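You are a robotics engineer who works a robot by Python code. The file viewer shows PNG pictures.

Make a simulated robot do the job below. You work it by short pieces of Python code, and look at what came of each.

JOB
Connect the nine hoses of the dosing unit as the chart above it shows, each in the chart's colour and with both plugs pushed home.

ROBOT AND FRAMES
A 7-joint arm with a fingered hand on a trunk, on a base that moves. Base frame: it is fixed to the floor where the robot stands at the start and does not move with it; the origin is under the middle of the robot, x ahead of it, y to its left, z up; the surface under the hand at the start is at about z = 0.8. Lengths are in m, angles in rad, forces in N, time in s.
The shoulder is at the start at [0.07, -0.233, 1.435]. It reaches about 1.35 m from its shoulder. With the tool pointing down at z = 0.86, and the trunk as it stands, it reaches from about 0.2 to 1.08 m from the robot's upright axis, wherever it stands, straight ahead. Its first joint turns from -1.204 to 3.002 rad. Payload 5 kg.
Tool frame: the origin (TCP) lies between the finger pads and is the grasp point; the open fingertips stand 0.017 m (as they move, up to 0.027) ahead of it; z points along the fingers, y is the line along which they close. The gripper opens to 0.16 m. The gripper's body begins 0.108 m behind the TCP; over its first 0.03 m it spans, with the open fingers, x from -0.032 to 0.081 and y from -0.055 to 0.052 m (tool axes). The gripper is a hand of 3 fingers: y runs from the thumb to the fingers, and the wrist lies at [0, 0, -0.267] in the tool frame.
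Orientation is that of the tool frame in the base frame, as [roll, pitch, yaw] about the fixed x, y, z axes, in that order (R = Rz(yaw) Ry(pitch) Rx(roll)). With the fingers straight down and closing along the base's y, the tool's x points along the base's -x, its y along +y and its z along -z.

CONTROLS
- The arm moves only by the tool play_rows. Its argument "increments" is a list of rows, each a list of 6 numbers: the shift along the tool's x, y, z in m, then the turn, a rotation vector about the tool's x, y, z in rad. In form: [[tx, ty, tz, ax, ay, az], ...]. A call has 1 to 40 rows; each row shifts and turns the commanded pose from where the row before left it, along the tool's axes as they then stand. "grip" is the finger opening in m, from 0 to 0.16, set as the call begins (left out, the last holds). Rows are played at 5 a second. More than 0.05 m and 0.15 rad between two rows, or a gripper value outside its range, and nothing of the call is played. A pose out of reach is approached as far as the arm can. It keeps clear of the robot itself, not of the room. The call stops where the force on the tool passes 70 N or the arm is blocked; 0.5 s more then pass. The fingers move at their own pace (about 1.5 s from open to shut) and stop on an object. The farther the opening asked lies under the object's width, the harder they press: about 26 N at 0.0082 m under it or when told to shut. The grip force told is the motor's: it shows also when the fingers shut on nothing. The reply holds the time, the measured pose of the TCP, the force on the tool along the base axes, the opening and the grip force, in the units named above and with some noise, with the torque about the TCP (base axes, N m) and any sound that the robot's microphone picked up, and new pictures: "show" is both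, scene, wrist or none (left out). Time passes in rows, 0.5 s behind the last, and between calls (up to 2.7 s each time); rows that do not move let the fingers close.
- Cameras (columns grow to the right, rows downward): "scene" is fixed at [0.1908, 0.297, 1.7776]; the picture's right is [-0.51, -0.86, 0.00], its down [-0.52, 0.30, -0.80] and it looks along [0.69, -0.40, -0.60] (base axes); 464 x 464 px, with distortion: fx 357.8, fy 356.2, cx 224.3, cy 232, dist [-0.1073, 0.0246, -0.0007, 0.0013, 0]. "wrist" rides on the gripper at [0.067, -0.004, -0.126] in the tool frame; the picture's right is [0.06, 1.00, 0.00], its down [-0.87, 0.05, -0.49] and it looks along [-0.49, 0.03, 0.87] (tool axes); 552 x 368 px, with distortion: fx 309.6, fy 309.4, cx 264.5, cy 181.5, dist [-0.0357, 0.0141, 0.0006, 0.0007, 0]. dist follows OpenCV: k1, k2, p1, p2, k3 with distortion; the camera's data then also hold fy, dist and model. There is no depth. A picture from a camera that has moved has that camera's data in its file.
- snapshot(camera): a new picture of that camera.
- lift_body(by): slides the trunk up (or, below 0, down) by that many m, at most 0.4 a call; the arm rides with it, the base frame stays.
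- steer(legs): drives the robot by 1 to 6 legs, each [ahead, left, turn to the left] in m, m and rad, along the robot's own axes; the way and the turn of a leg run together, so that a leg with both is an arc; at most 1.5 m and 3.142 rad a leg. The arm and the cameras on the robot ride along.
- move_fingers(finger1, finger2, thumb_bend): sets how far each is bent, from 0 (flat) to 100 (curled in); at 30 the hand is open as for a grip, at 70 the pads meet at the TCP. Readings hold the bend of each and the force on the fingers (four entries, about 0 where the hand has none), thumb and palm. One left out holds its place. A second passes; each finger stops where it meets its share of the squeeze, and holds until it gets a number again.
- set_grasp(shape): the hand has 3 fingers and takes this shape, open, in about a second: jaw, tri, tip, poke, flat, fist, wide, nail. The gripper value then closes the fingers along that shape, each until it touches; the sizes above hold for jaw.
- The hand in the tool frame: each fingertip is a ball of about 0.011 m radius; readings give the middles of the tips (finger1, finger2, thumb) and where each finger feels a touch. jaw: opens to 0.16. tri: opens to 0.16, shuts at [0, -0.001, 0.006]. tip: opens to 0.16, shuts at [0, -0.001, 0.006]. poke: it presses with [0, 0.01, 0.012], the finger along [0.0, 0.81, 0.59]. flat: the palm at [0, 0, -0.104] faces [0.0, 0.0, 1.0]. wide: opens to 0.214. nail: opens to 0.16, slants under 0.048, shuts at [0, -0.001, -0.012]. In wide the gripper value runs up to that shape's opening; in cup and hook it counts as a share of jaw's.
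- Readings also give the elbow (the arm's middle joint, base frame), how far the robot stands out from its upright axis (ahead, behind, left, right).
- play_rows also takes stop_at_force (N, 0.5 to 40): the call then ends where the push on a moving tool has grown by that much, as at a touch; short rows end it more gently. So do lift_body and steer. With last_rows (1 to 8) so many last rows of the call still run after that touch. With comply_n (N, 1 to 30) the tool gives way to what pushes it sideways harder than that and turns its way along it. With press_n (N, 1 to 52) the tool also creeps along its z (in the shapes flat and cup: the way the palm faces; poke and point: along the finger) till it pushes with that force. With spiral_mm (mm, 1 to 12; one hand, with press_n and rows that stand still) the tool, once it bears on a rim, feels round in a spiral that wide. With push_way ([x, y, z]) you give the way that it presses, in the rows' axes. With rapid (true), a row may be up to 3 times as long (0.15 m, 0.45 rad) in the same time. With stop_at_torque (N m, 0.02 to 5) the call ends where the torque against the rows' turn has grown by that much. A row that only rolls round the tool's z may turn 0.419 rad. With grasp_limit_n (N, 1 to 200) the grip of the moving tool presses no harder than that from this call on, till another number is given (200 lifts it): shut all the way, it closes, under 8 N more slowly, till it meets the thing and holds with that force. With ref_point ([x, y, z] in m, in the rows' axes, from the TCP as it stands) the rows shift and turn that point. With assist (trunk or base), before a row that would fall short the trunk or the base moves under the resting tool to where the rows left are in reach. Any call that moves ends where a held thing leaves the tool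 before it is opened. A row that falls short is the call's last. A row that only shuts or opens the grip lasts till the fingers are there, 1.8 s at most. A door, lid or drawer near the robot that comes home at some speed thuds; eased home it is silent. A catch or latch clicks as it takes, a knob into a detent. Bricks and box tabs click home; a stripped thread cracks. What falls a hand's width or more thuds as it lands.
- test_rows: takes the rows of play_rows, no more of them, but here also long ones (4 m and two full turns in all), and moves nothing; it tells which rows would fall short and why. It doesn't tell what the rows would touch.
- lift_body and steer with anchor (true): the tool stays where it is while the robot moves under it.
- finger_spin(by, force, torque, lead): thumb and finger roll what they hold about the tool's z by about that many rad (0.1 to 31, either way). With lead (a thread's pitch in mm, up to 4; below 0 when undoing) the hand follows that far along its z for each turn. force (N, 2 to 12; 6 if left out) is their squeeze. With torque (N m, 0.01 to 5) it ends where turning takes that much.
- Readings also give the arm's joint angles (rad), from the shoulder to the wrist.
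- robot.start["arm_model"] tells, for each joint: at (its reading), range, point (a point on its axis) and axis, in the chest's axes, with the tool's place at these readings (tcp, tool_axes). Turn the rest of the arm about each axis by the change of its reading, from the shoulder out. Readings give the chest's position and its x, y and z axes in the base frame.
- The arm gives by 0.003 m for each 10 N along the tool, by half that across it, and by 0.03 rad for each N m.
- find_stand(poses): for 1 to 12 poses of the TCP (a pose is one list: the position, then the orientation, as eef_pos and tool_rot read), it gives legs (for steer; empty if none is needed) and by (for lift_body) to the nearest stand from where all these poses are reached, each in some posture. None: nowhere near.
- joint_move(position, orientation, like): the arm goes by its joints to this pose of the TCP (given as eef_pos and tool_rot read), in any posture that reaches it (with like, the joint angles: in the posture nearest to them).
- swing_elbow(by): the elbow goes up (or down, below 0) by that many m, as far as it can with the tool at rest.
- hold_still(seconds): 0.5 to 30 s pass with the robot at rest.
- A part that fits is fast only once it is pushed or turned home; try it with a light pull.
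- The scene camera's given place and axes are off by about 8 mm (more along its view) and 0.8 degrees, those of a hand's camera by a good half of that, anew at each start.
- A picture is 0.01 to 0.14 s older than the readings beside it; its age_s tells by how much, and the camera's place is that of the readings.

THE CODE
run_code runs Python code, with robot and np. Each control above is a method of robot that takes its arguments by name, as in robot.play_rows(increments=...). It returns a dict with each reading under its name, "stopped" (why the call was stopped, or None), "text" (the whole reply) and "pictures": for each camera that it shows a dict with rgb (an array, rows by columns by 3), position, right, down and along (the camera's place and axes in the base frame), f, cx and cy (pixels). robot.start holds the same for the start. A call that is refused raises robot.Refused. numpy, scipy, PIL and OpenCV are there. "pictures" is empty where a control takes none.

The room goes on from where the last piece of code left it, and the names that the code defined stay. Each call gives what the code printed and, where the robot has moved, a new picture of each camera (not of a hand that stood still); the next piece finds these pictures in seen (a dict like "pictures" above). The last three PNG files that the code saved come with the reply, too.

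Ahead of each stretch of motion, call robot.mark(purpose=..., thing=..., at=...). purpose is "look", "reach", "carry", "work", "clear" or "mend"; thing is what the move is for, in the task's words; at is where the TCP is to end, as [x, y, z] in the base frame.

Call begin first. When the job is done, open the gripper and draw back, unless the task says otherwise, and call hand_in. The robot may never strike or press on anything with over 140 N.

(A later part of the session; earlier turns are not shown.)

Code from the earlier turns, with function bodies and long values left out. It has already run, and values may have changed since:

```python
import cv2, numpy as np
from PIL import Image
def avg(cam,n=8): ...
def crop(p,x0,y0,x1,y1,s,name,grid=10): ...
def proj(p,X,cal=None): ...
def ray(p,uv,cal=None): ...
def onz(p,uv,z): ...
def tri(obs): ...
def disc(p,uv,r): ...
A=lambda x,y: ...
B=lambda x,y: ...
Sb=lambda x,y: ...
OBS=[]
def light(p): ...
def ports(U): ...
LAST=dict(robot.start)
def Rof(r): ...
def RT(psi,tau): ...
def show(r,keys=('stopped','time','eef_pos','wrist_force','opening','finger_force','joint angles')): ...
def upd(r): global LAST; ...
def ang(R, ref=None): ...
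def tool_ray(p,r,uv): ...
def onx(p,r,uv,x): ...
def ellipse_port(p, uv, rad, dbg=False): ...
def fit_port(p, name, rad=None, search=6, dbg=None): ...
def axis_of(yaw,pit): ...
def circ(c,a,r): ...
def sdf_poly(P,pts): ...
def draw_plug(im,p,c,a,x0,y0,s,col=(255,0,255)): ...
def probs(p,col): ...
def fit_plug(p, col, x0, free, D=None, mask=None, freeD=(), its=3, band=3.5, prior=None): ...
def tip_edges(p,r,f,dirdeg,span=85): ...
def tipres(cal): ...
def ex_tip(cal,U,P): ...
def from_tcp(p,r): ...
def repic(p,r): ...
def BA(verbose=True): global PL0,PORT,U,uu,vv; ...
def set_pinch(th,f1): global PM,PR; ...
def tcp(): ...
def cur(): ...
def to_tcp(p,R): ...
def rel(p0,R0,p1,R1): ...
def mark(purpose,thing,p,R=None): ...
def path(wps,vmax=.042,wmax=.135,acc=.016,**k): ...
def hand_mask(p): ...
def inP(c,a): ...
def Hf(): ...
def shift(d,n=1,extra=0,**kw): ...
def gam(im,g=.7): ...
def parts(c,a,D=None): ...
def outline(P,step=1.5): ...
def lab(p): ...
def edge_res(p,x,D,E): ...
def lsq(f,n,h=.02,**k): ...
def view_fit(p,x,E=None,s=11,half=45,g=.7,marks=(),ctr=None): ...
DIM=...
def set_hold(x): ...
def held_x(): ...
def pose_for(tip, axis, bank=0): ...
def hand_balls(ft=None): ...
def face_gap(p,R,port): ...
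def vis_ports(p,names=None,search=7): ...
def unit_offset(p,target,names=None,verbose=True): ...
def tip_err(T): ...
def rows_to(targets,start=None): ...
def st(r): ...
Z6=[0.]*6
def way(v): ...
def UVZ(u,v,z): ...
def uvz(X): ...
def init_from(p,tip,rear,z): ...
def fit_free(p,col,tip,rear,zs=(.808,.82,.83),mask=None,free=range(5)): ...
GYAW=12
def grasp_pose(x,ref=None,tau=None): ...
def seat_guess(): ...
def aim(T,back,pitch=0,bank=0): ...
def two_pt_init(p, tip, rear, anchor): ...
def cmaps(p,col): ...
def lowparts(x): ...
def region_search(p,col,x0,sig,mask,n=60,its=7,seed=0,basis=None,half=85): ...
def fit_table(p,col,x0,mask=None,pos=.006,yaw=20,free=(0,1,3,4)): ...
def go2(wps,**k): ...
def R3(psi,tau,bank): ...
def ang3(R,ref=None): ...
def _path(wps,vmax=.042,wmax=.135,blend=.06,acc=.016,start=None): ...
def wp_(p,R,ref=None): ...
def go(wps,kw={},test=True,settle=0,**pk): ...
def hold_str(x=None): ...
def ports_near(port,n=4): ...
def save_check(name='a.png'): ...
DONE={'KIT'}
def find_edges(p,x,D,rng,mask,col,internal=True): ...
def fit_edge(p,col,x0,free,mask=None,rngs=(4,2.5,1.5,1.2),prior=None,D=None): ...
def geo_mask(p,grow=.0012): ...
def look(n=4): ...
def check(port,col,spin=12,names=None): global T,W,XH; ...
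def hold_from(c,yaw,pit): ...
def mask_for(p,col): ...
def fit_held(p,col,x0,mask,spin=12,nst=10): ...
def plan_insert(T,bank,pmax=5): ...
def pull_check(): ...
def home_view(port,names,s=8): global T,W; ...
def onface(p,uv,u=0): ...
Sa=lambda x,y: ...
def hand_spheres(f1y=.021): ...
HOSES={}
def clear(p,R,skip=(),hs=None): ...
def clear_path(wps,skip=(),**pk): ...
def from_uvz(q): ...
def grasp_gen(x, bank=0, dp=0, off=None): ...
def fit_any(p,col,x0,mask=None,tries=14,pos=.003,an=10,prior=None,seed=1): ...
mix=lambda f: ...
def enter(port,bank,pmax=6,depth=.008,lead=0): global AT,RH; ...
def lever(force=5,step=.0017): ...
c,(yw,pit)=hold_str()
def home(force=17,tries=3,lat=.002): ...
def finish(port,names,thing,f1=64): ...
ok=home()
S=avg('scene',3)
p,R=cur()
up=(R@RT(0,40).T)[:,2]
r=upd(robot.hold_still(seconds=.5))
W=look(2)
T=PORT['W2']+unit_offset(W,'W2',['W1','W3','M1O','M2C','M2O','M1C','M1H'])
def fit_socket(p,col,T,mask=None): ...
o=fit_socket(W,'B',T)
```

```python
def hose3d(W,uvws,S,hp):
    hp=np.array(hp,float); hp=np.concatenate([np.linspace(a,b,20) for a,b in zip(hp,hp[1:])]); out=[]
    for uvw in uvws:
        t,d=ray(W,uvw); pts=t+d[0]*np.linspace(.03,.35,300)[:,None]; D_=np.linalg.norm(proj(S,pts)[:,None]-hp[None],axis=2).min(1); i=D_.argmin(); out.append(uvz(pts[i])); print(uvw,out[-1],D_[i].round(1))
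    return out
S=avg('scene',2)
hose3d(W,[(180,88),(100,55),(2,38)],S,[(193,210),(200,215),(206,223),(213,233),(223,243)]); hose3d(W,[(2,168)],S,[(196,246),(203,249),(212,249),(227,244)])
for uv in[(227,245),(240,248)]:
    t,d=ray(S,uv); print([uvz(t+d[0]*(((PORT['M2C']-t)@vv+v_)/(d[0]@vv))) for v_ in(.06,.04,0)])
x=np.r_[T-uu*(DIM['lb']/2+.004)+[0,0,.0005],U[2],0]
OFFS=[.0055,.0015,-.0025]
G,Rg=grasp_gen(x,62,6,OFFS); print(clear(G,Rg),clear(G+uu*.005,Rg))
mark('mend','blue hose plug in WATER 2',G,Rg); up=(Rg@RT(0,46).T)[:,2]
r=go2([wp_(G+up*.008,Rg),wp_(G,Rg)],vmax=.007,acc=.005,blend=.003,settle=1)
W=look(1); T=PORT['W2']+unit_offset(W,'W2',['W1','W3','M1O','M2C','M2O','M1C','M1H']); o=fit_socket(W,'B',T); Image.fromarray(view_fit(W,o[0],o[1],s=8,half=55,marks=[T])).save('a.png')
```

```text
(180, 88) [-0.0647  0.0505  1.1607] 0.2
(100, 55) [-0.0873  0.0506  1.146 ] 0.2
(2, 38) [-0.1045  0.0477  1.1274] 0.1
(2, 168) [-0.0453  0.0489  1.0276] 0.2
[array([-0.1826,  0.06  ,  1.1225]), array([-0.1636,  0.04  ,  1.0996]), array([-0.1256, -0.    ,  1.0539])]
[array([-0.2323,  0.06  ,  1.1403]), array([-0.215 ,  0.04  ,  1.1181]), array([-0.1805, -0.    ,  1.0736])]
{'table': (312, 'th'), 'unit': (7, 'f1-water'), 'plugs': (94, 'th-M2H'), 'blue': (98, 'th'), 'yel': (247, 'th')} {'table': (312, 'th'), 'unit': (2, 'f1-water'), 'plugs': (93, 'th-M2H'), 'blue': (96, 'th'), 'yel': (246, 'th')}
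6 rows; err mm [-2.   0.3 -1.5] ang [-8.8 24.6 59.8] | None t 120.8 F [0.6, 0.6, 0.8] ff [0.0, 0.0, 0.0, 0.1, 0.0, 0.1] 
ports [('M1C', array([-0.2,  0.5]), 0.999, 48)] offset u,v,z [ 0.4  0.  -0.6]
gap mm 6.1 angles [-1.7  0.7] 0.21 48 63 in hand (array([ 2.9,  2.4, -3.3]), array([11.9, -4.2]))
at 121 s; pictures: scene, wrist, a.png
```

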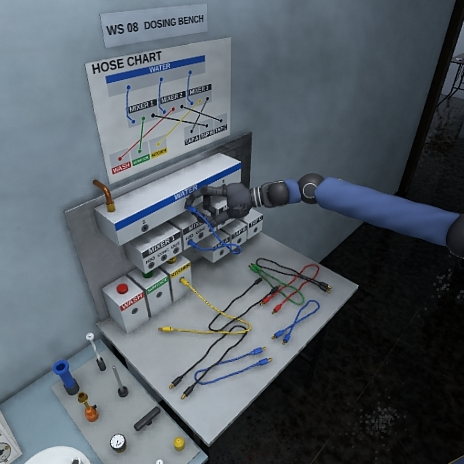

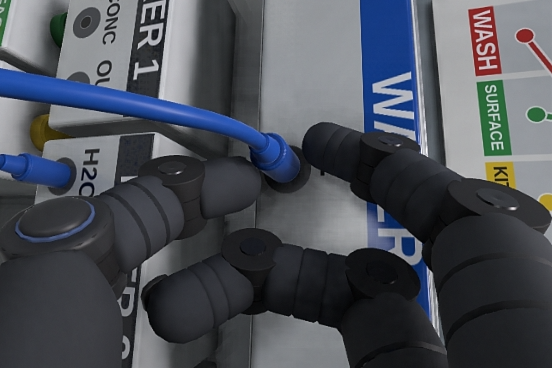

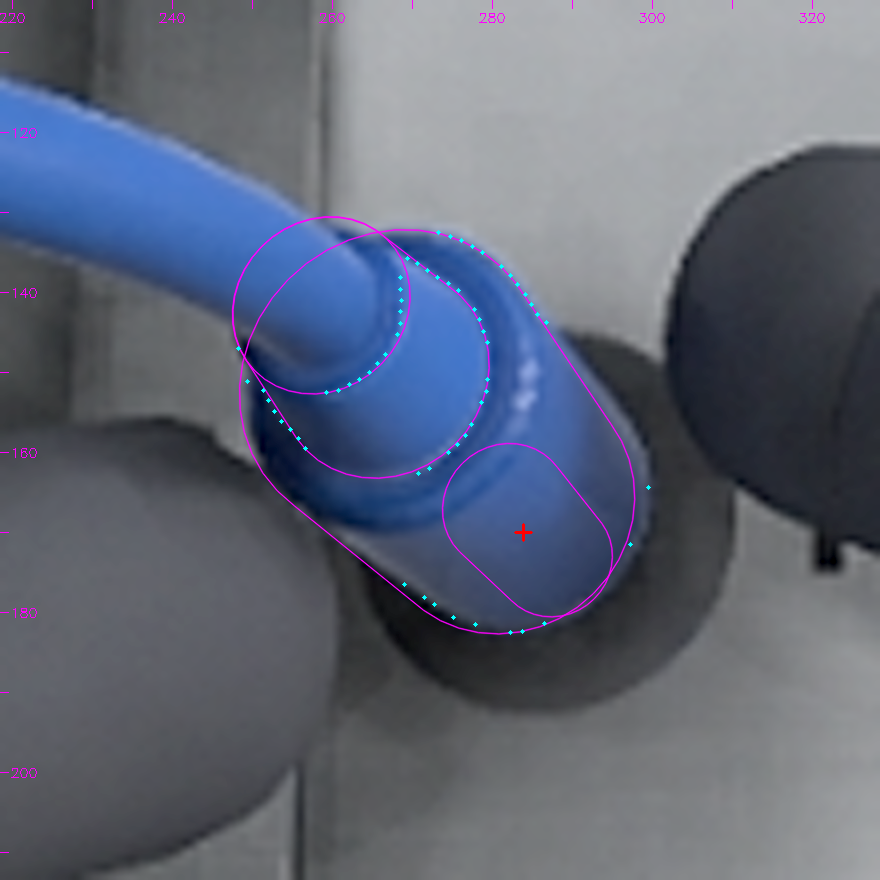

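```python
p,R=cur(); lf=(R@RT(0,40).T)[:,1]
r=go2([wp_(p-uu*.0025+lf*.0015,R)],vmax=.005,acc=.005)
r=upd(robot.move_fingers(finger1=78)); st(r); print(r['fingertips'])
set_hold(o[0]); mark('work','blue hose plug into WATER 2',cur()[0]+uu*.005)
ok=home(lat=0,tries=2); print('snap',ok)
if ok: finish('W2',['W1','W3','M1O','M2C','M2O','M1C'],'blue hose plug')
else: Image.fromarray(home_view('W2',['W1','W3','M1O','M2C','M2O','M1C'])).save('a.png')
```

```text
2 rows; err mm [ 1.3  1.1 -1.1] ang [-8.8 24.6 59.8] | None t 121.7 F [0.7, 0.3, -0.7] ff [0.1, 0.0, 0.1, 0.0, 0.3, 0.0] 
None | t 122.8 F(u,v,z) [1.3 0.7 1.6] mean [0.36, 0.29, 1.53] ff [11.8, 0.0, 0.0, 0.0, 8.6, 0.1] []
[[0.0148, 0.0154, 0.0053], [-0.0154, -0.0255, -0.0522], [-0.0006, -0.0135, -0.0054]]
None | t 125.0 F(u,v,z) [-11.4   2.1   6.3] mean [-11.02, -0.97, 4.71] ff [19.3, 0.0, 0.0, 0.0, 12.0, 0.0] []
  depth [17.2  1.9  0.7]
None | t 126.4 F(u,v,z) [-16.5   4.1   7.1] mean [-14.4, -0.77, 6.15] ff [20.1, 0.1, 0.0, 0.1, 11.8, 0.0] [('heard', 'snap')]
  depth [18.9  1.4  2. ]
snap True
None | t 127.8 F(u,v,z) [4.8 1.  1.9] mean [-0.56, 1.88, 4.7] ff [11.5, 0.1, 0.1, 0.0, 8.2, 0.0] []
  pull moved -3.5
ports [('M1O', array([-1.1, -0.3]), 0.996, 25), ('M1C', array([-1.1,  0.4]), 1.0, 48)] offset u,v,z [ 0.3  0.4 -1.4]
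None | t 129.1 F(u,v,z) [ 0.5  0.5 -0.6] mean [0.95, 0.29, 0.69] ff [0.0, 0.0, 0.1, 0.1, 0.0, 0.1] []
[[0.0148, 0.0236, 0.0045], [-0.0154, -0.0255, -0.0522], [0.0002, -0.0155, -0.0055]]
ports [('M1O', array([-0.5, -0.3]), 1.0, 23), ('M1C', array([-0.5,  0.3]), 1.003, 48)] offset u,v,z [ 0.2  0.2 -0.7]
at 129 s; pictures: scene, wrist, a.png
```

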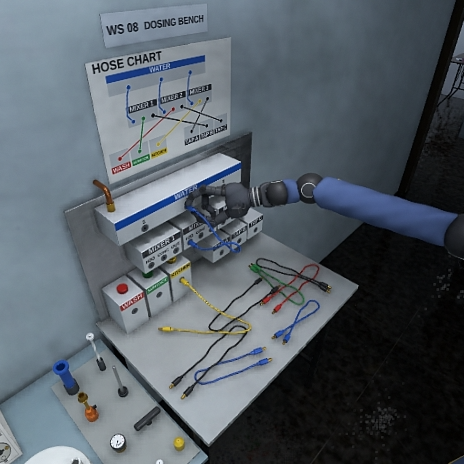

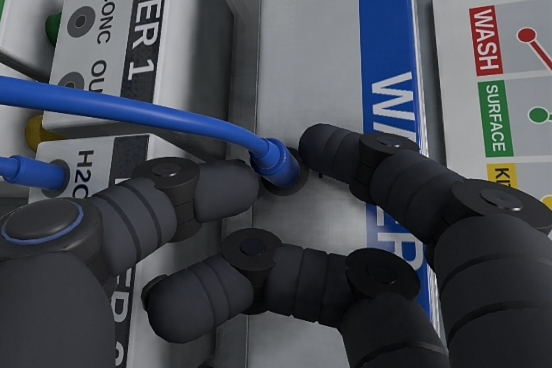

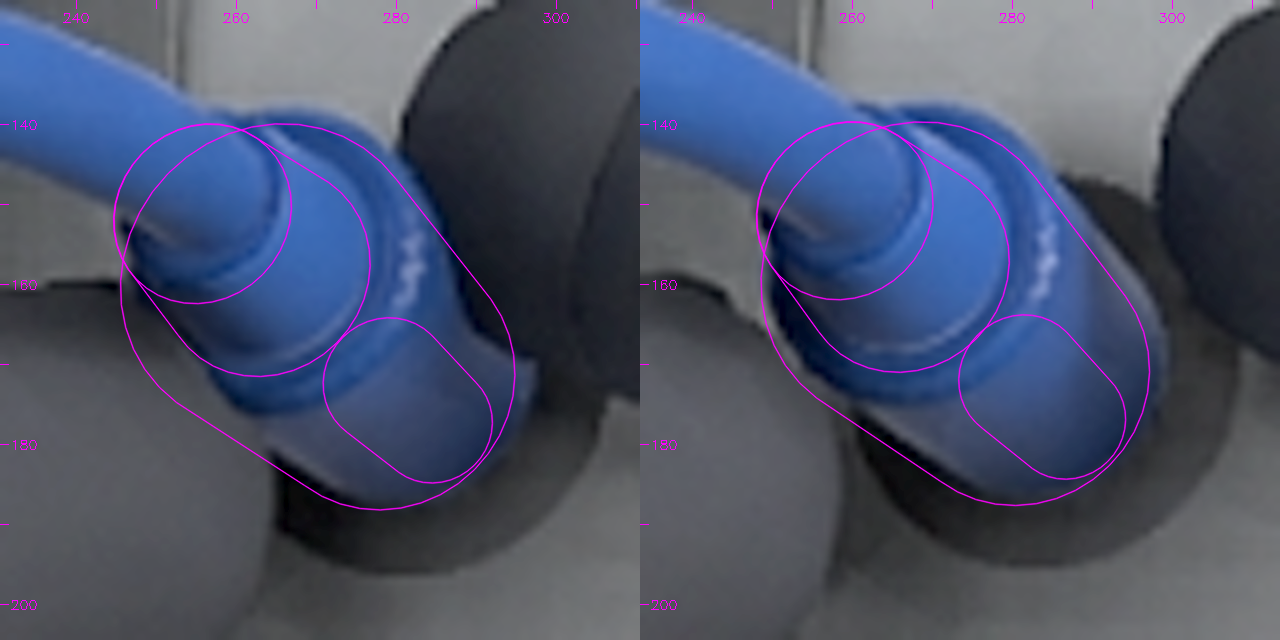

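```python
HOSES['blue']=[(-.04,.05,1.027),(-.09,.05,1.04),(-.17,.05,1.11),(-.22,.045,1.13),(-.23,.045,1.10),(-.17,.05,1.10),(-.105,.048,1.127),(-.065,.05,1.16),(-.04,.05,1.169)]
S=avg('scene',3)
for nm,uv in {'Gb':(253.5,268.5),'Ga':(255,265.5),'K1 loop':(256.5,262),'K2b':(257.5,280.5),'K2a':(274,288.5)}.items(): print(nm,uvz(onz(S,uv,.808)))
p,R=cur(); w0=wp_(p-R[:,2]*.04+(R@RT(0,40).T)[:,2]*.012,R)
wps=[w0,(UVZ(-.10,-.13,1.05),0,32,25),(UVZ(-.085,-.195,.875),0,40,0)]
print(clear_path(wps,vmax=.04,acc=.012))
mark('reach','green hose plug',UVZ(-.1,-.195,.813),RT(0,40))
r=go(wps,vmax=.04,acc=.012,settle=1)
W=look(2); crop(W,0,0,552,368,2.5,'a.png',20)
```

```text
Gb [-0.097  -0.1823  0.808 ]
Ga [-0.09   -0.1997  0.808 ]
K1 loop [-0.0809 -0.2197  0.808 ]
K2b [-0.151  -0.1424  0.808 ]
K2a [-0.2219 -0.1527  0.808 ]
(15, {'table': (64, 'th', 14), 'unit': (9, 'f1-water', 0), 'plugs': (0, 'th-W2', 0), 'blue': (8, 'th', 0), 'yel': (242, 'f1', 11)})
16 rows; err mm [-1.8 -1.6  0.9] ang [ 0.1 40.1 -0.1] | None t 132.7 F [-0.5, -1.0, 0.4] ff [0.0, 0.1, 0.1, 0.0, 0.0, 0.1]
at 133 s; pictures: scene, wrist, a.png
```

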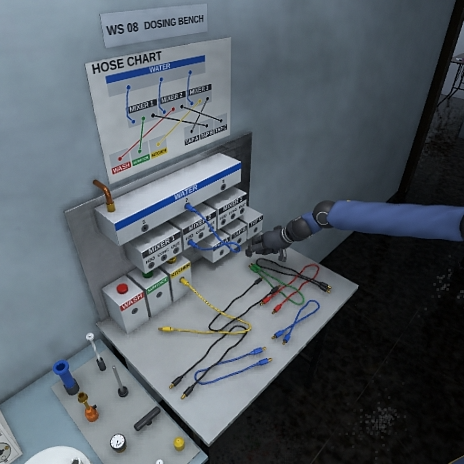

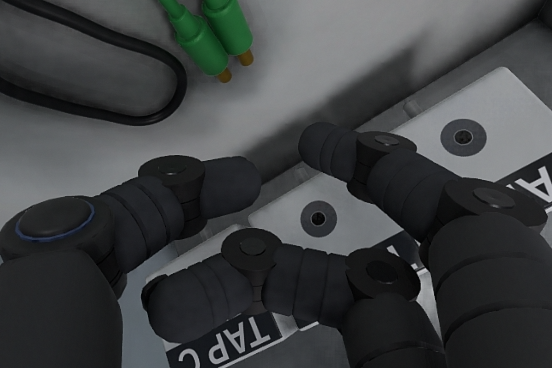

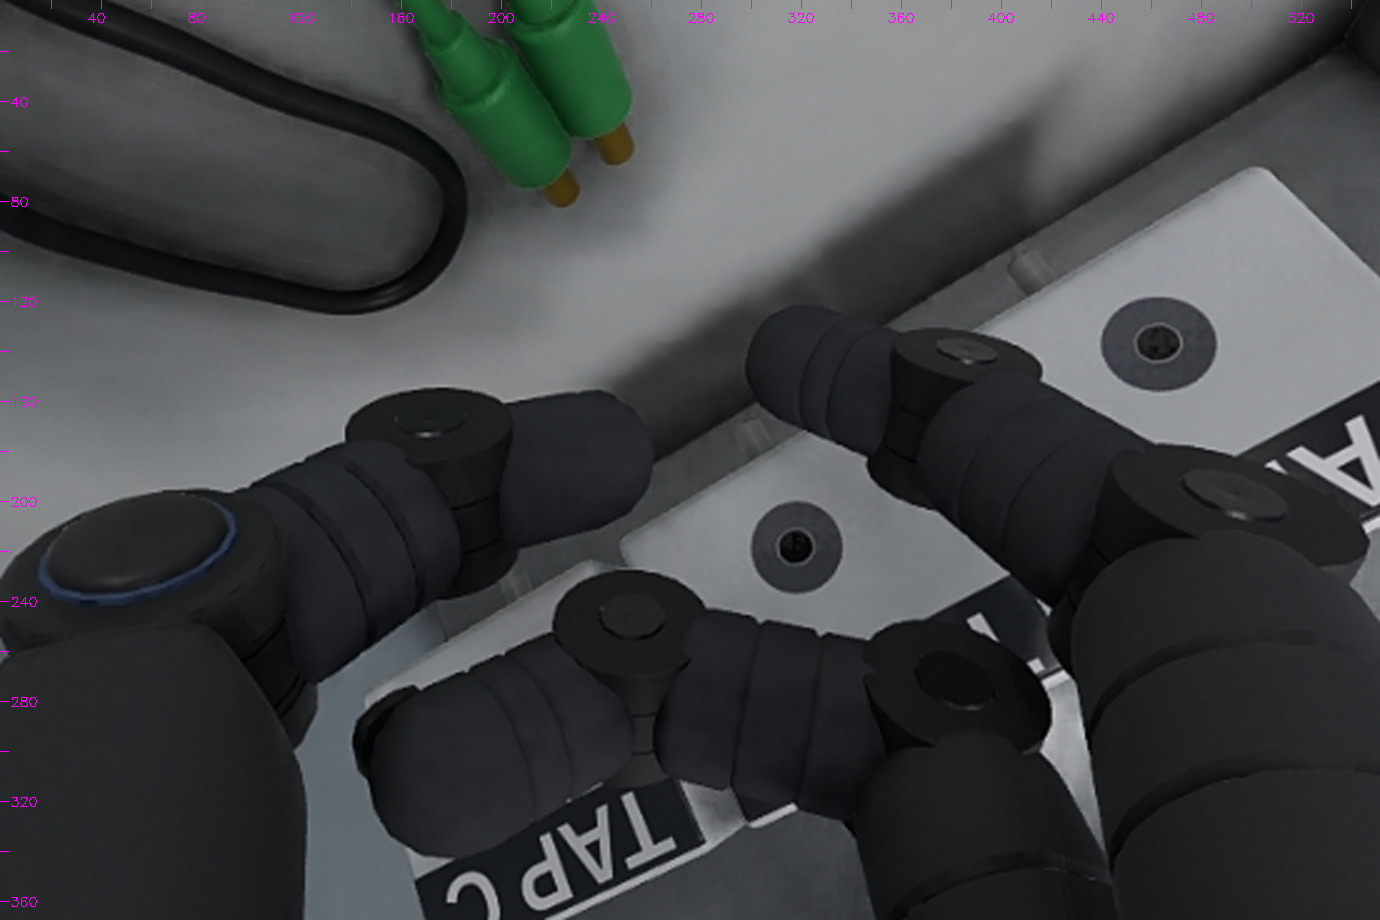

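```python
oa=fit_any(W,'G',init_from(W,(226,78),(190,30),.808),tries=5,pos=.001,an=3,prior=lambda y:[(y[2]-.8085)/.001])
ob=fit_any(W,'G',init_from(W,(247,61),(221,8),.808),tries=5,pos=.001,an=3,prior=lambda y:[(y[2]-.8085)/.001])
Image.fromarray(view_fit(W,oa[0],oa[1],s=8,half=55)).save('a.png')
S=avg('scene',2); crop(S,230,240,340,320,10,'b.png')
hose3d(W,[(181,80),(140,120),(100,30),(50,105)],S,[(290,272),(275,269),(263,266),(257,264),(256,260),(259,258),(268,260),(278,264)])
for k,o_ in vis_ports(W): OBS.append((W,k,o_[0],.15)); print(k,o_[1])
```

```text
plug uvz [-0.0977 -0.1981  0.808 ] yaw,pitch [12.  -3.3] fit 0.17 86 94 in hand (array([ -9.8,  -4.6, -67.8]), array([11.9, -3.4]))
plug uvz [-0.0993 -0.1819  0.8087] yaw,pitch [10.3 -9.2] fit 0.16 60 68 in hand (array([-15.7,  10.5, -67.1]), array([10.3, -9.3]))
(181, 80) [-0.1634 -0.1903  0.8866] 0.0
(140, 120) [-0.0492 -0.2737  0.7736] 0.0
(100, 30) [-0.138  -0.2216  0.8149] 0.0
(50, 105) [-0.1072 -0.2873  0.784 ] 0.2
TA [-0.83415667 -2.42555864]
TB [-1.75308929 -0.55300325]
at 133 s; pictures: a.png, b.png
```

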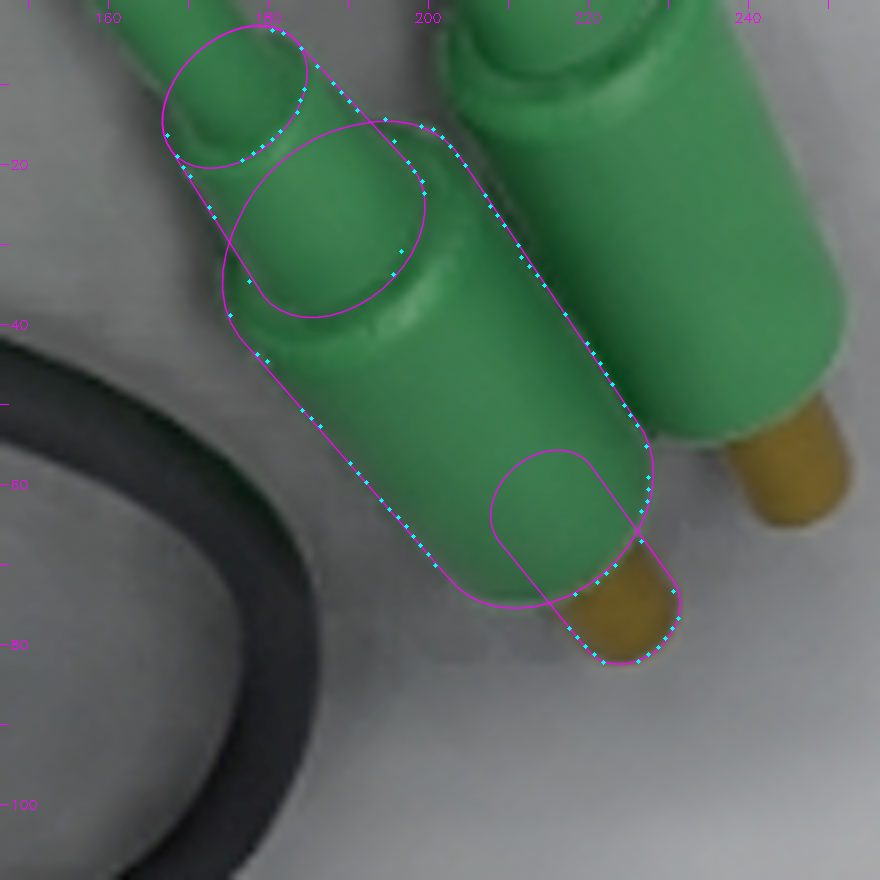

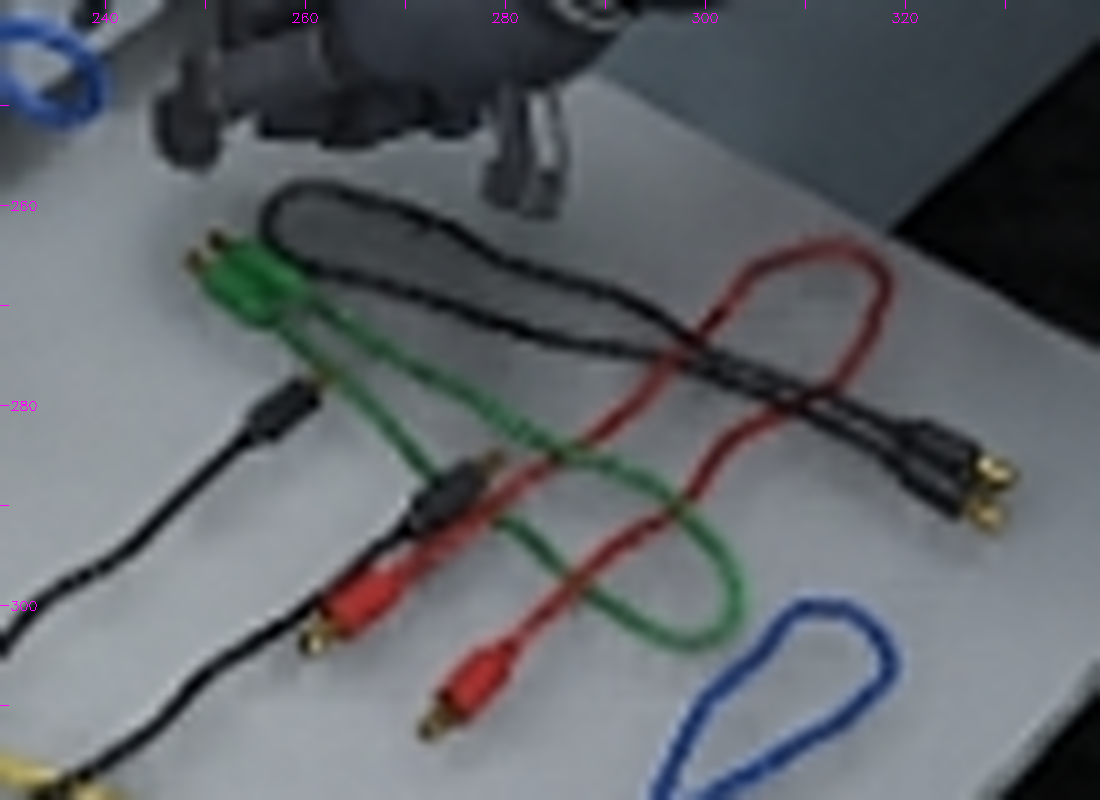

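```python
S=avg('scene',8); W=look(4)
crop(S,0,0,464,464,2,'s.png',20)
crop(W,0,0,552,368,2,'w.png',20)
print(uvz(cur()[0]),ang3(cur()[1]),LAST['fingertips'])
print(LAST['text'])
```

```text
[-0.0872 -0.1961  0.8759] (np.float64(0.05228787210039862), np.float64(40.1403387962271), np.float64(-0.1377594102515641)) [[0.0154, 0.0229, 0.0057], [-0.0154, -0.0255, -0.0522], [0.0, -0.0134, -0.0035]]
time: 132.7
eef_pos: [1.0377, -0.338, 0.8799]
tool_rot: [2.606, 0.532, 2.655]
wrist_force: [-0.5, -1.0, 0.4]
moment: [0.02, -0.01, 0.0]
opening: 0.0263
finger_force: 0.0
shape: fingers
bend: [64.0, 100.0, 65.0]
finger forces: [0.0, 0.1, 0.1, 0.0, 0.0, 0.1]
fingertips: [[0.0154, 0.0229, 0.0057], [-0.0154, -0.0255, -0.0522], [0.0, -0.0134, -0.0035]]
joint angles: [1.159, 0.817, -1.487, 1.333, -0.531, -0.225, 0.632]
elbow: [0.4501, -0.6167, 1.2767]
joints allow a turn about the tool's z of: [4.712, -4.189]
trunk travel left (down, up): [-0.827, 0.113]
robot x, y, heading: [-0.0028, -0.0001, -0.001]
stands out: [1.054, 0.28, 0.28, 0.709]
chest position: [0.008, -0.0069, 1.4368]
chest axes: [[1.0, 0.0001, -0.0048], [0.0, 1.0, 0.0048], [0.0048, -0.0048, 1.0]]
at 133 s; pictures: s.png, w.png
```

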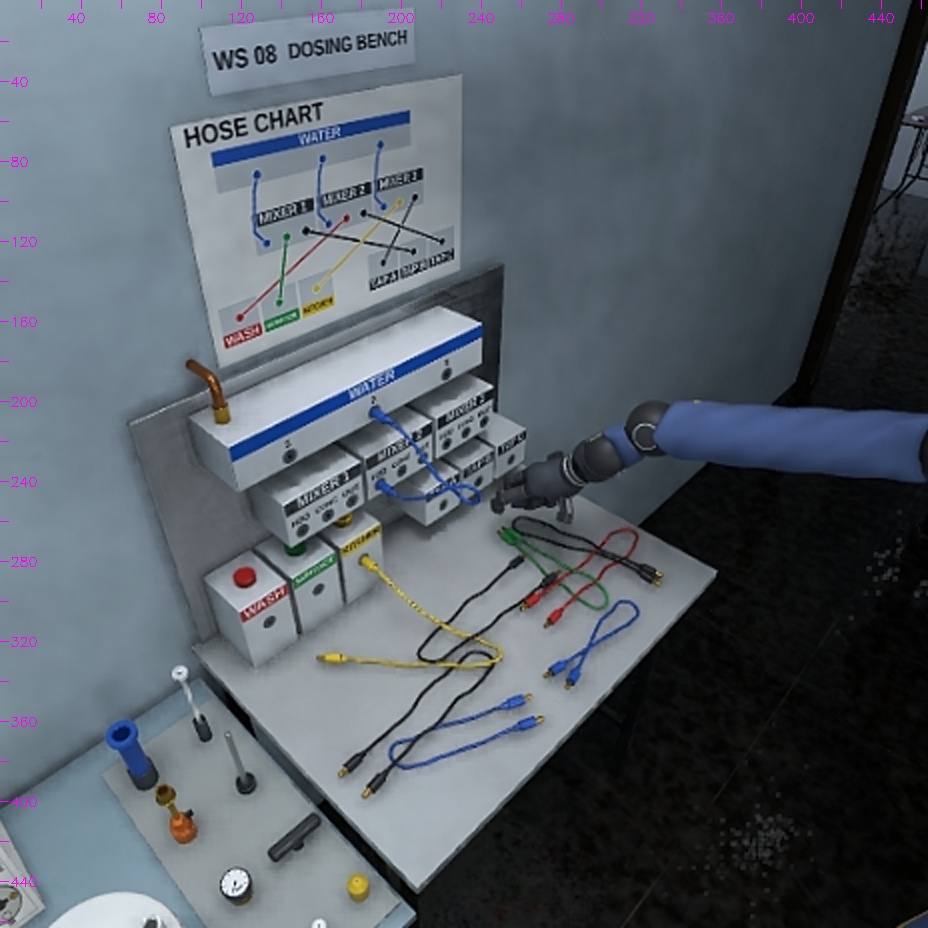

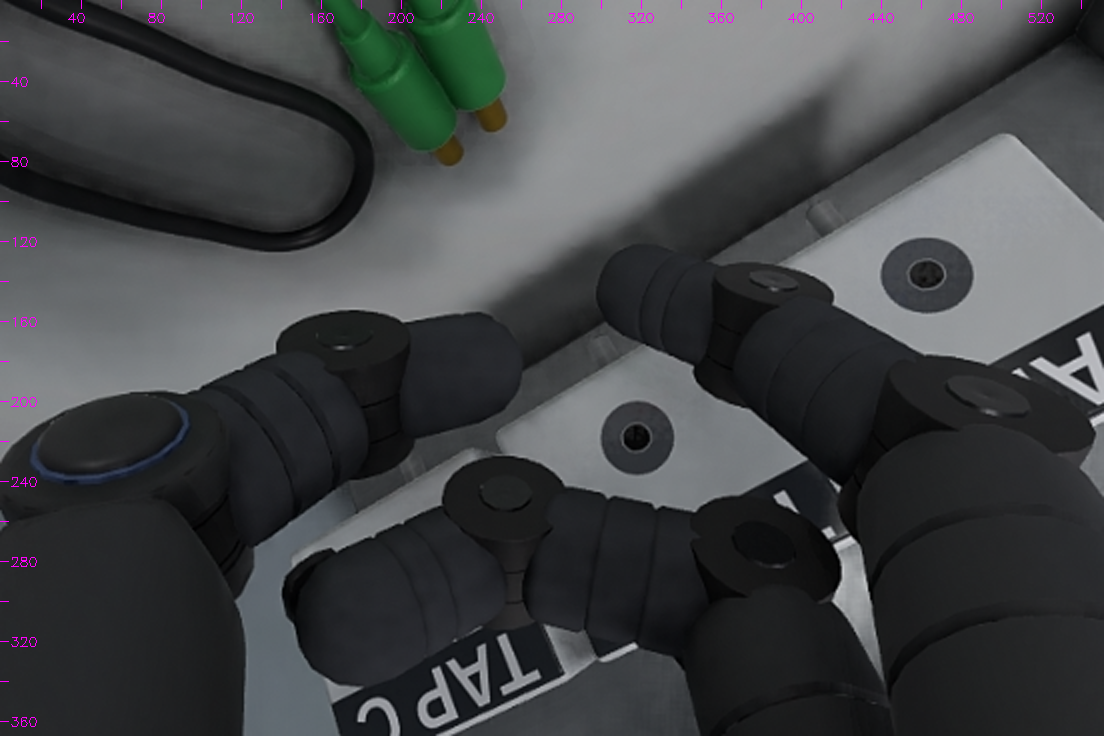

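```python
crop(S,230,235,345,350,9,'s.png',10)
crop(S,150,260,300,410,7,'s2.png',10)
oa=fit_table(W,'G',oa[0],pos=.002,yaw=6); ob=fit_table(W,'G',ob[0],pos=.002,yaw=6)
Image.fromarray(np.hstack([view_fit(W,oa[0],oa[1],s=6,half=50),view_fit(W,ob[0],ob[1],s=6,half=50)])).save('a.png')
```

```text
plug uvz [-0.0976 -0.1981  0.808 ] yaw,pitch [11.7 -3. ] fit 0.13 75 80 inP (array([ -9.6,  -4.6, -67.8]), array([11.7, -3. ]))
plug uvz [-0.0993 -0.182   0.8087] yaw,pitch [10.6 -9.1] fit 0.21 57 60 inP (array([-15.5,  10.5, -67.2]), array([10.6, -9.1]))
at 133 s; pictures: s.png, s2.png, a.png
```

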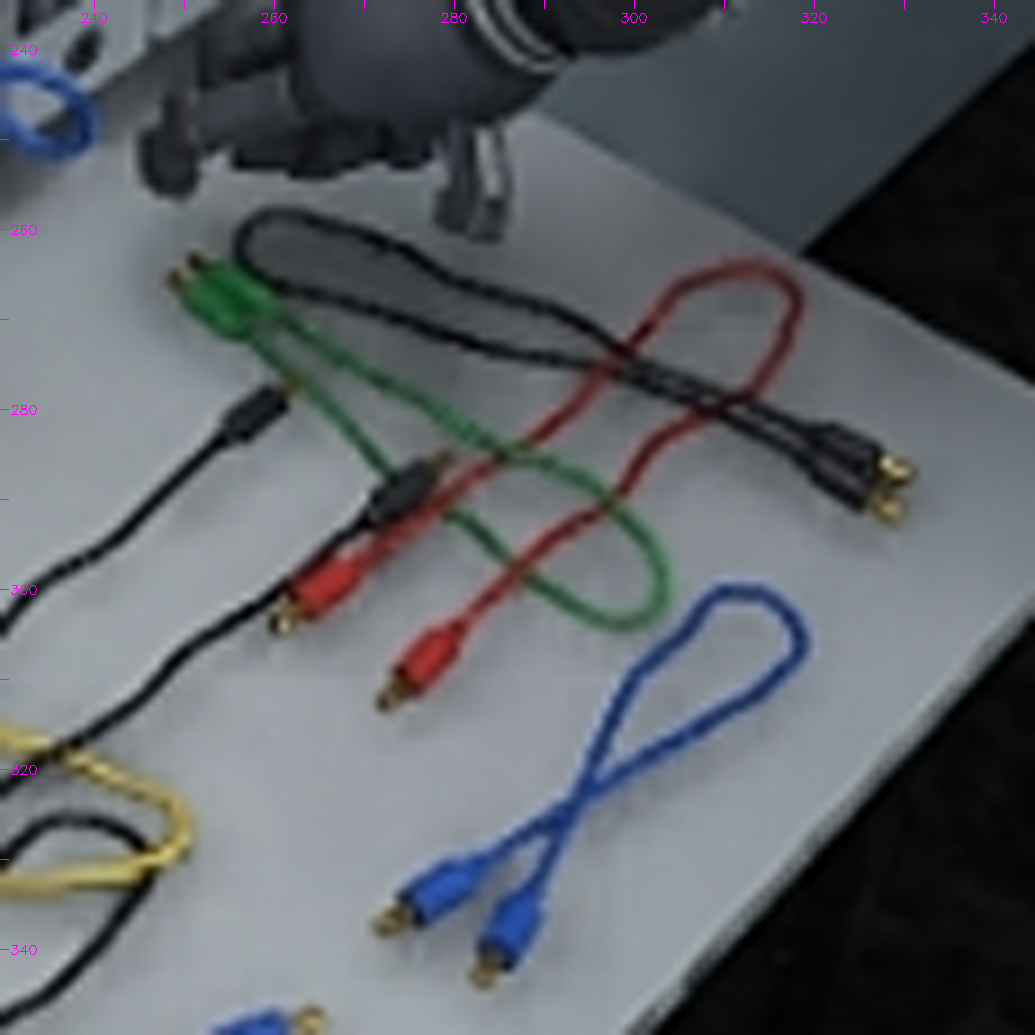

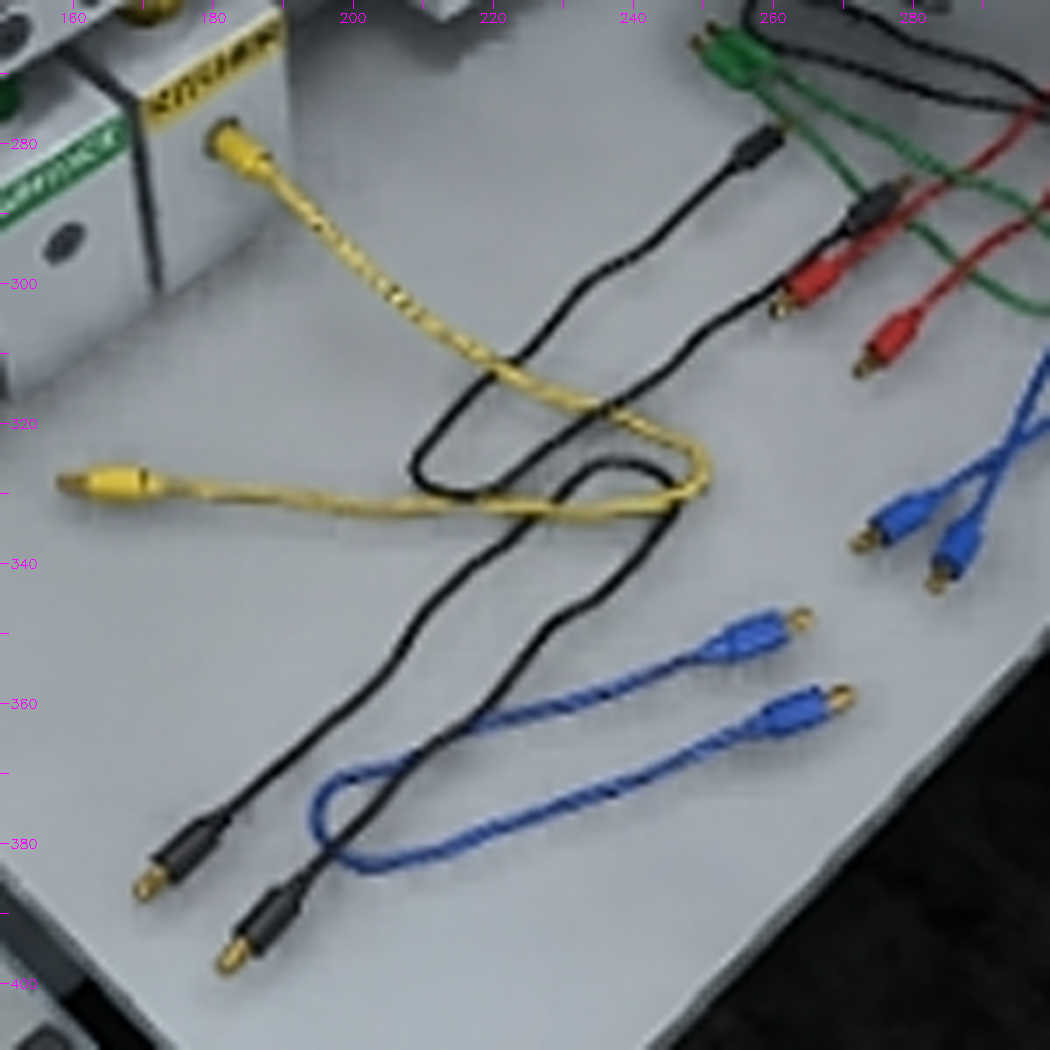

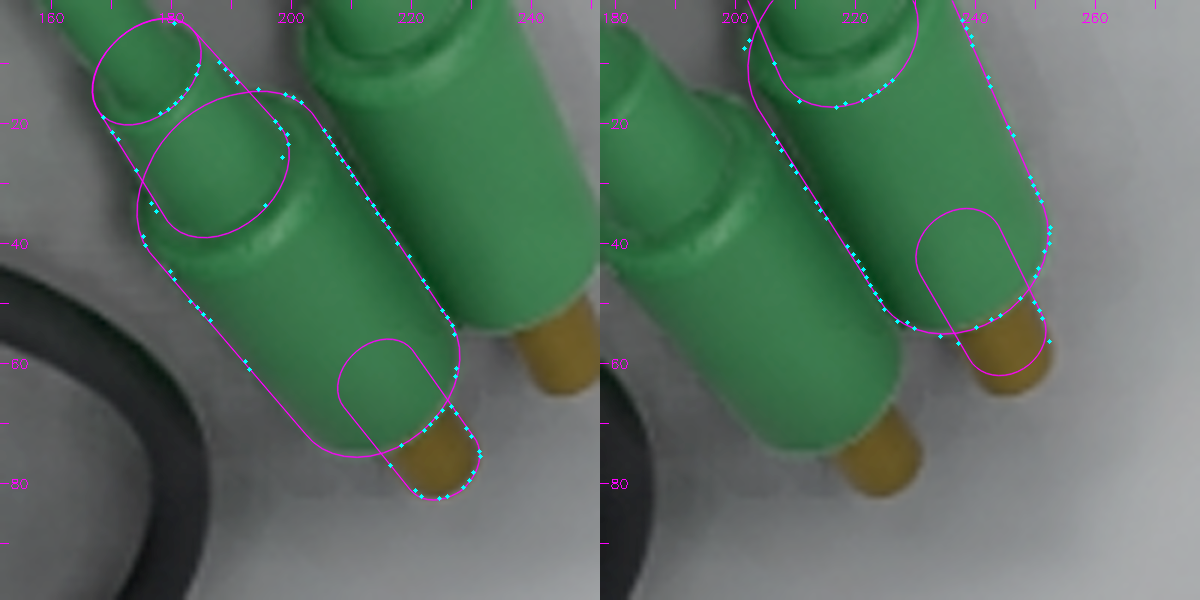

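```python
xa=oa[0].copy(); a=axis_of(xa[3],0); l=np.cross([0,0,1.],a)
def sl(X): X=np.atleast_2d(X)-xa[:3]; return (np.c_[X@a,X@l]*1000).round(1).tolist()
print('K1 loop',sl(onz(W,[(20,3),(70,20),(110,37),(150,50),(175,65),(180,85),(165,110),(135,120),(60,105)],.804)))
print('Ga strand wrist',sl(onz(W,[(172,1)],.809)))
print('scene plug check',proj(S,xa[:3]),proj(S,ob[0][:3]))
print('Ga strand',sl(onz(S,[(262,270),(266,273),(270,275.5),(280,281),(286,285)],.809)))
print('Gb strand',sl(onz(S,[(258,272.8),(262,277),(268,283),(273,288)],.807)))
print('K2b',sl(onz(S,[(262.5,277),(258,280.5)],.808)))
print('K1 near strand',sl(onz(S,[(257,264),(262,266.5),(270,269),(280,272.5),(290,274.5)],.804)))
def tipsH(p,R):
    pt,Rt=to_tcp(p,R); ft=LAST['fingertips']; return pt+Rt@np.array(ft[0]),pt+Rt@np.array(ft[2])
G,psi,tau=grasp_pose(xa); f,t=tipsH(G,RT(psi,tau)); print(sl(f),f[2],sl(t),t[2])
for b in(-15,-25):
    f,t=tipsH(G,R3(psi,tau,b)); print(b,sl(f),f[2],sl(t),t[2],clear(G+[0,0,.8125-f[2]],R3(psi,tau,b)))
Image.fromarray(gam(crop(W,120,0,300,130,6,None),.6)).save('a.png')
```

```text
K1 loop [[-55.2, -42.7], [-41.6, -35.4], [-27.2, -29.6], [-11.4, -21.1], [3.5, -17.3], [16.5, -22.9], [26.2, -40.2], [20.0, -56.8], [-14.7, -72.5]]
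Ga strand wrist [[-27.8, 1.2]]
scene plug check [[256.21854817 266.60942925]] [[253.90188528 268.70649497]]
Ga strand [[-29.4, -2.0], [-51.4, -1.3], [-71.2, -2.5], [-116.8, -8.6], [-145.9, -9.4]]
Gb strand [[-28.5, 19.4], [-54.9, 24.7], [-92.2, 31.3], [-122.3, 36.7]]
K2b [[-56.8, 24.1], [-58.3, 50.5]]
K1 near strand [[11.4, -16.6], [-12.1, -20.8], [-43.3, -33.7], [-83.0, -48.0], [-116.7, -68.4]]
[[-1.6, 22.5]] 0.8153575782312672 [[-10.3, -17.0]] 0.813925771223558
-15 [[-1.6, 22.2]] 0.8091609514710637 [[-10.2, -16.3]] 0.8182507439995242 {'table': (2, 'f1'), 'unit': (93, 'f2-TB'), 'plugs': (232, 'palm-M2H'), 'blue': (161, 'wrist'), 'yel': (222, 'f1')}
-25 [[-1.8, 21.2]] 0.8051585231756218 [[-9.9, -15.2]] 0.8209616221863645 {'table': (3, 'f1'), 'unit': (90, 'f2-TB'), 'plugs': (214, 'palm-M2H'), 'blue': (117, 'wrist'), 'yel': (213, 'f1')}
at 133 s; pictures: a.png
```

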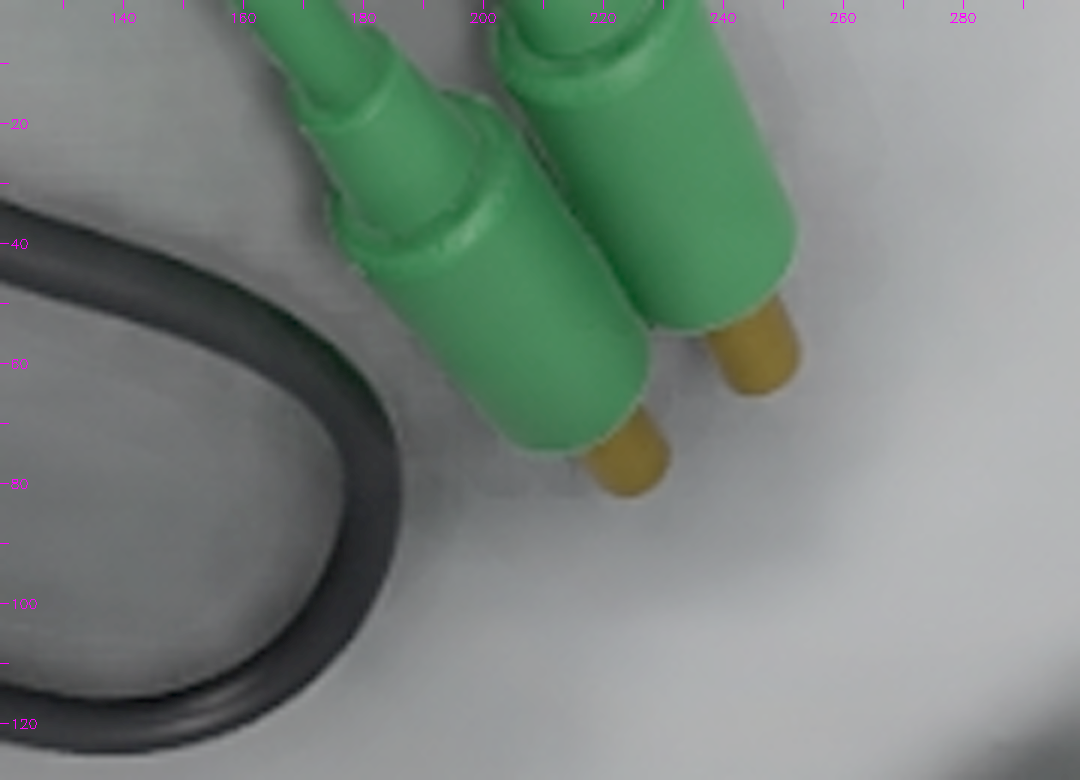

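```python
def fwp(s_,l_,z_,bank,x=None,psi_=None,tau_=40):
    x=xa if x is None else x; a=axis_of(x[3],0); l=np.cross([0,0,1.],a); ps=np.degrees(x[3])-GYAW if psi_ is None else psi_
    R=R3(ps,tau_,bank); f=tipsH(np.zeros(3),R)[0]; X=x[:3]+a*s_/1000+l*l_/1000; X[2]=z_
    return (X-f,ps,tau_,bank)
wps=[fwp(-38,10,.836,-16),fwp(-39,10,.8128,-18),fwp(-36,31,.8128,-18)]
print(clear_path(wps))
mark('reach','green hose plug',G,RT(psi,tau))
r=go(wps[:2],vmax=.02,acc=.008,settle=0)
W=look(1); crop(W,130,0,430,260,3,'a.png',20)
f,t=tipsH(*cur()); print(sl(f),f[2],sl(t),t[2])
```

```text
(6, {'table': (3, 'f1', 4), 'unit': (77, 'f1-TB', 0), 'plugs': (212, 'f1-M2H', 0), 'blue': (151, 'wrist', 5), 'yel': (209, 'f1', 5)})
7 rows; err mm [ 2.3 -0.8  2. ] ang [ -0.1  40.  -17.9] | None t 134.5 F [1.4, -0.7, 2.0] ff [0.0, 0.1, 0.0, 0.1, 0.0, 0.0] 
[[-37.0, 8.8]] 0.8148521435200067 [[-45.3, -29.2]] 0.8259375376943529
at 135 s; pictures: scene, wrist, a.png
```

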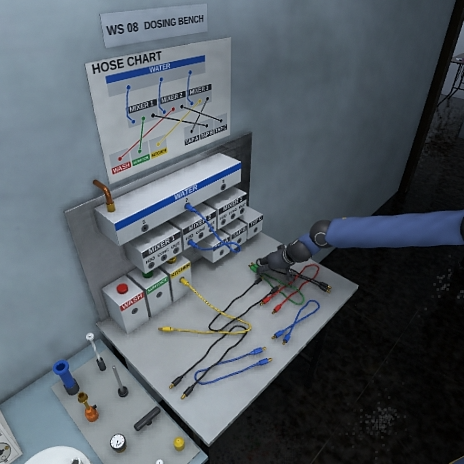

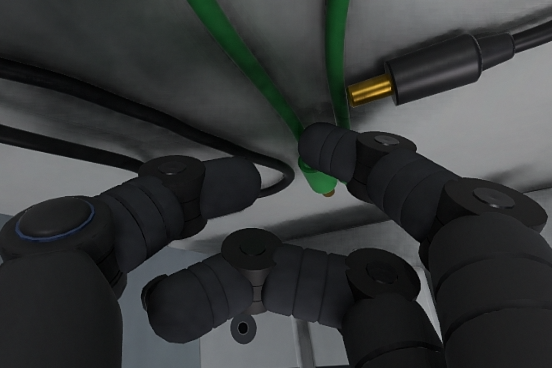

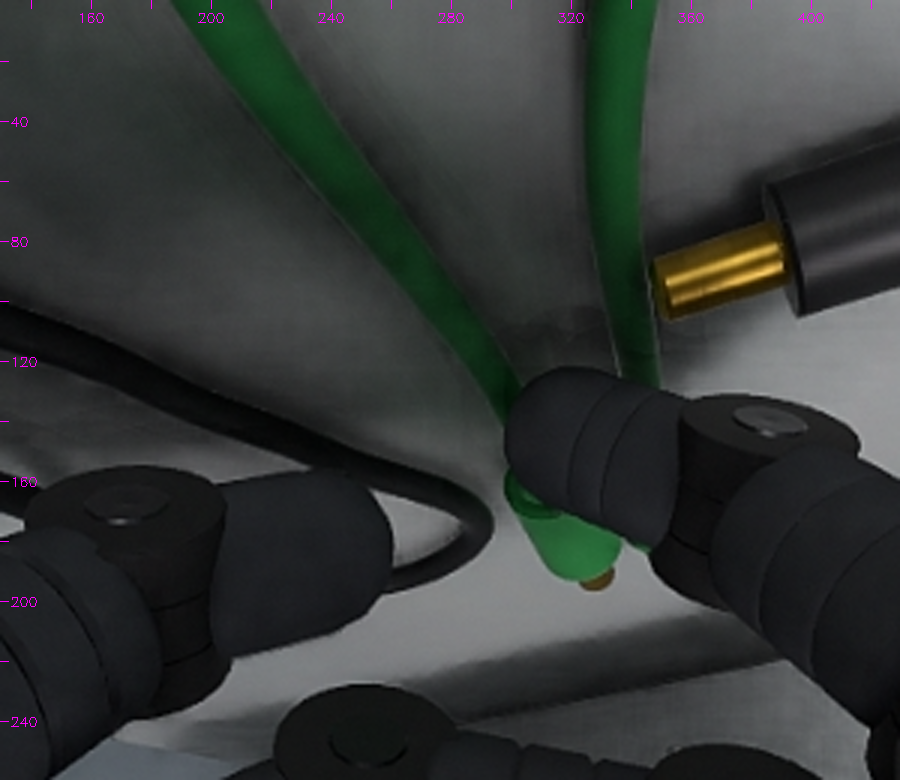

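```python
wps=[fwp(-38,16,.8118,-14),fwp(-35,31,.8122,-14)]
r=go2(wps,vmax=.012,acc=.006,settle=0)
W=look(1); crop(W,130,0,430,260,3,'a.png',20)
f,t=tipsH(*cur()); print(sl(f),f[2],sl(t),t[2])
```

```text
4 rows; err mm [ 1.2 -0.4  1.3] ang [ -0.4  40.1 -13.9] | None t 135.9 F [-0.6, -2.7, 9.6] ff [9.2, 0.1, 0.0, 0.1, 0.1, 0.1] 
[[-31.1, 33.5]] 0.8140052269550689 [[-42.6, -8.3]] 0.8219082949179309
at 136 s; pictures: scene, wrist, a.png
```

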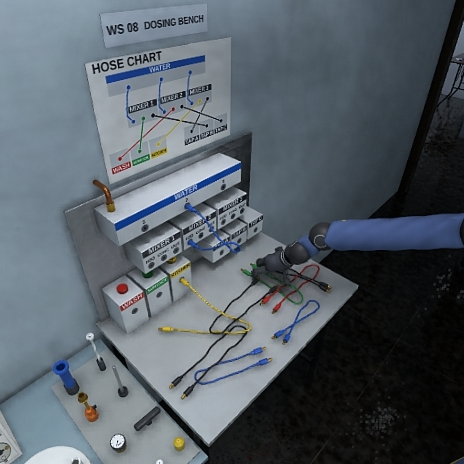

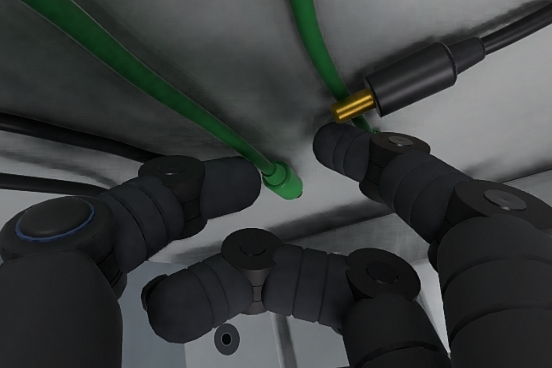

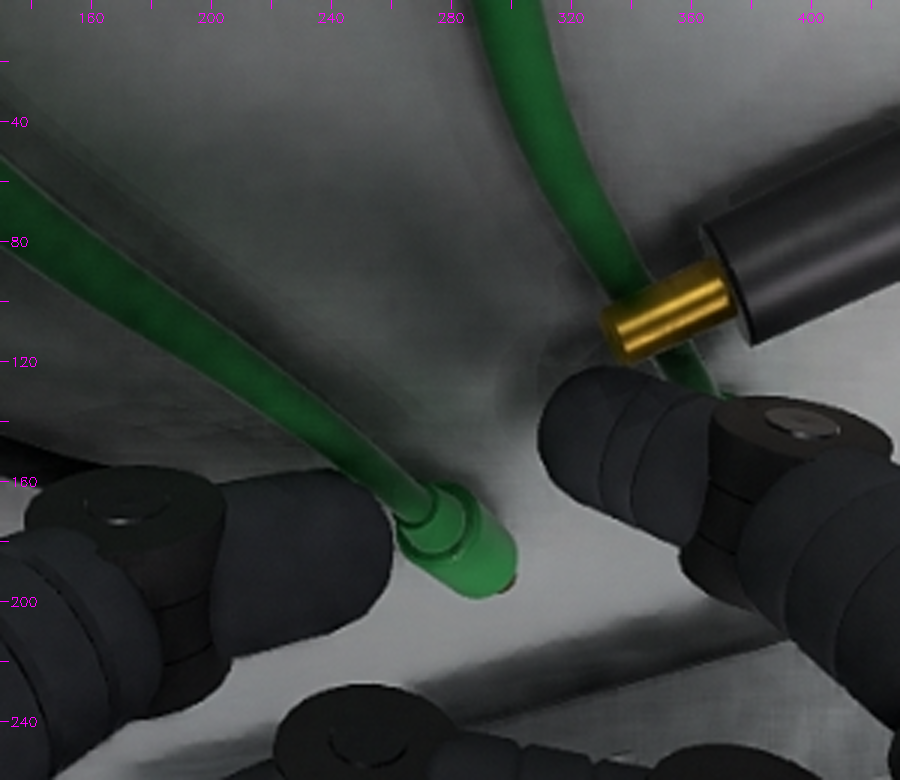

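```python
o=fit_table(W,'G',xa,pos=.003,yaw=8)
Image.fromarray(view_fit(W,o[0],o[1],s=8,half=45)).save('a.png')
print(sl(o[0][:3]))
```

```text
plug uvz [-0.0944 -0.1967  0.808 ] yaw,pitch [14.3 -1.9] fit 0.14 62 65 inP (array([43.1,  5.3, -8.1]), array([14.8,  1.6]))
[[3.2, 1.6]]
at 136 s; pictures: a.png
```

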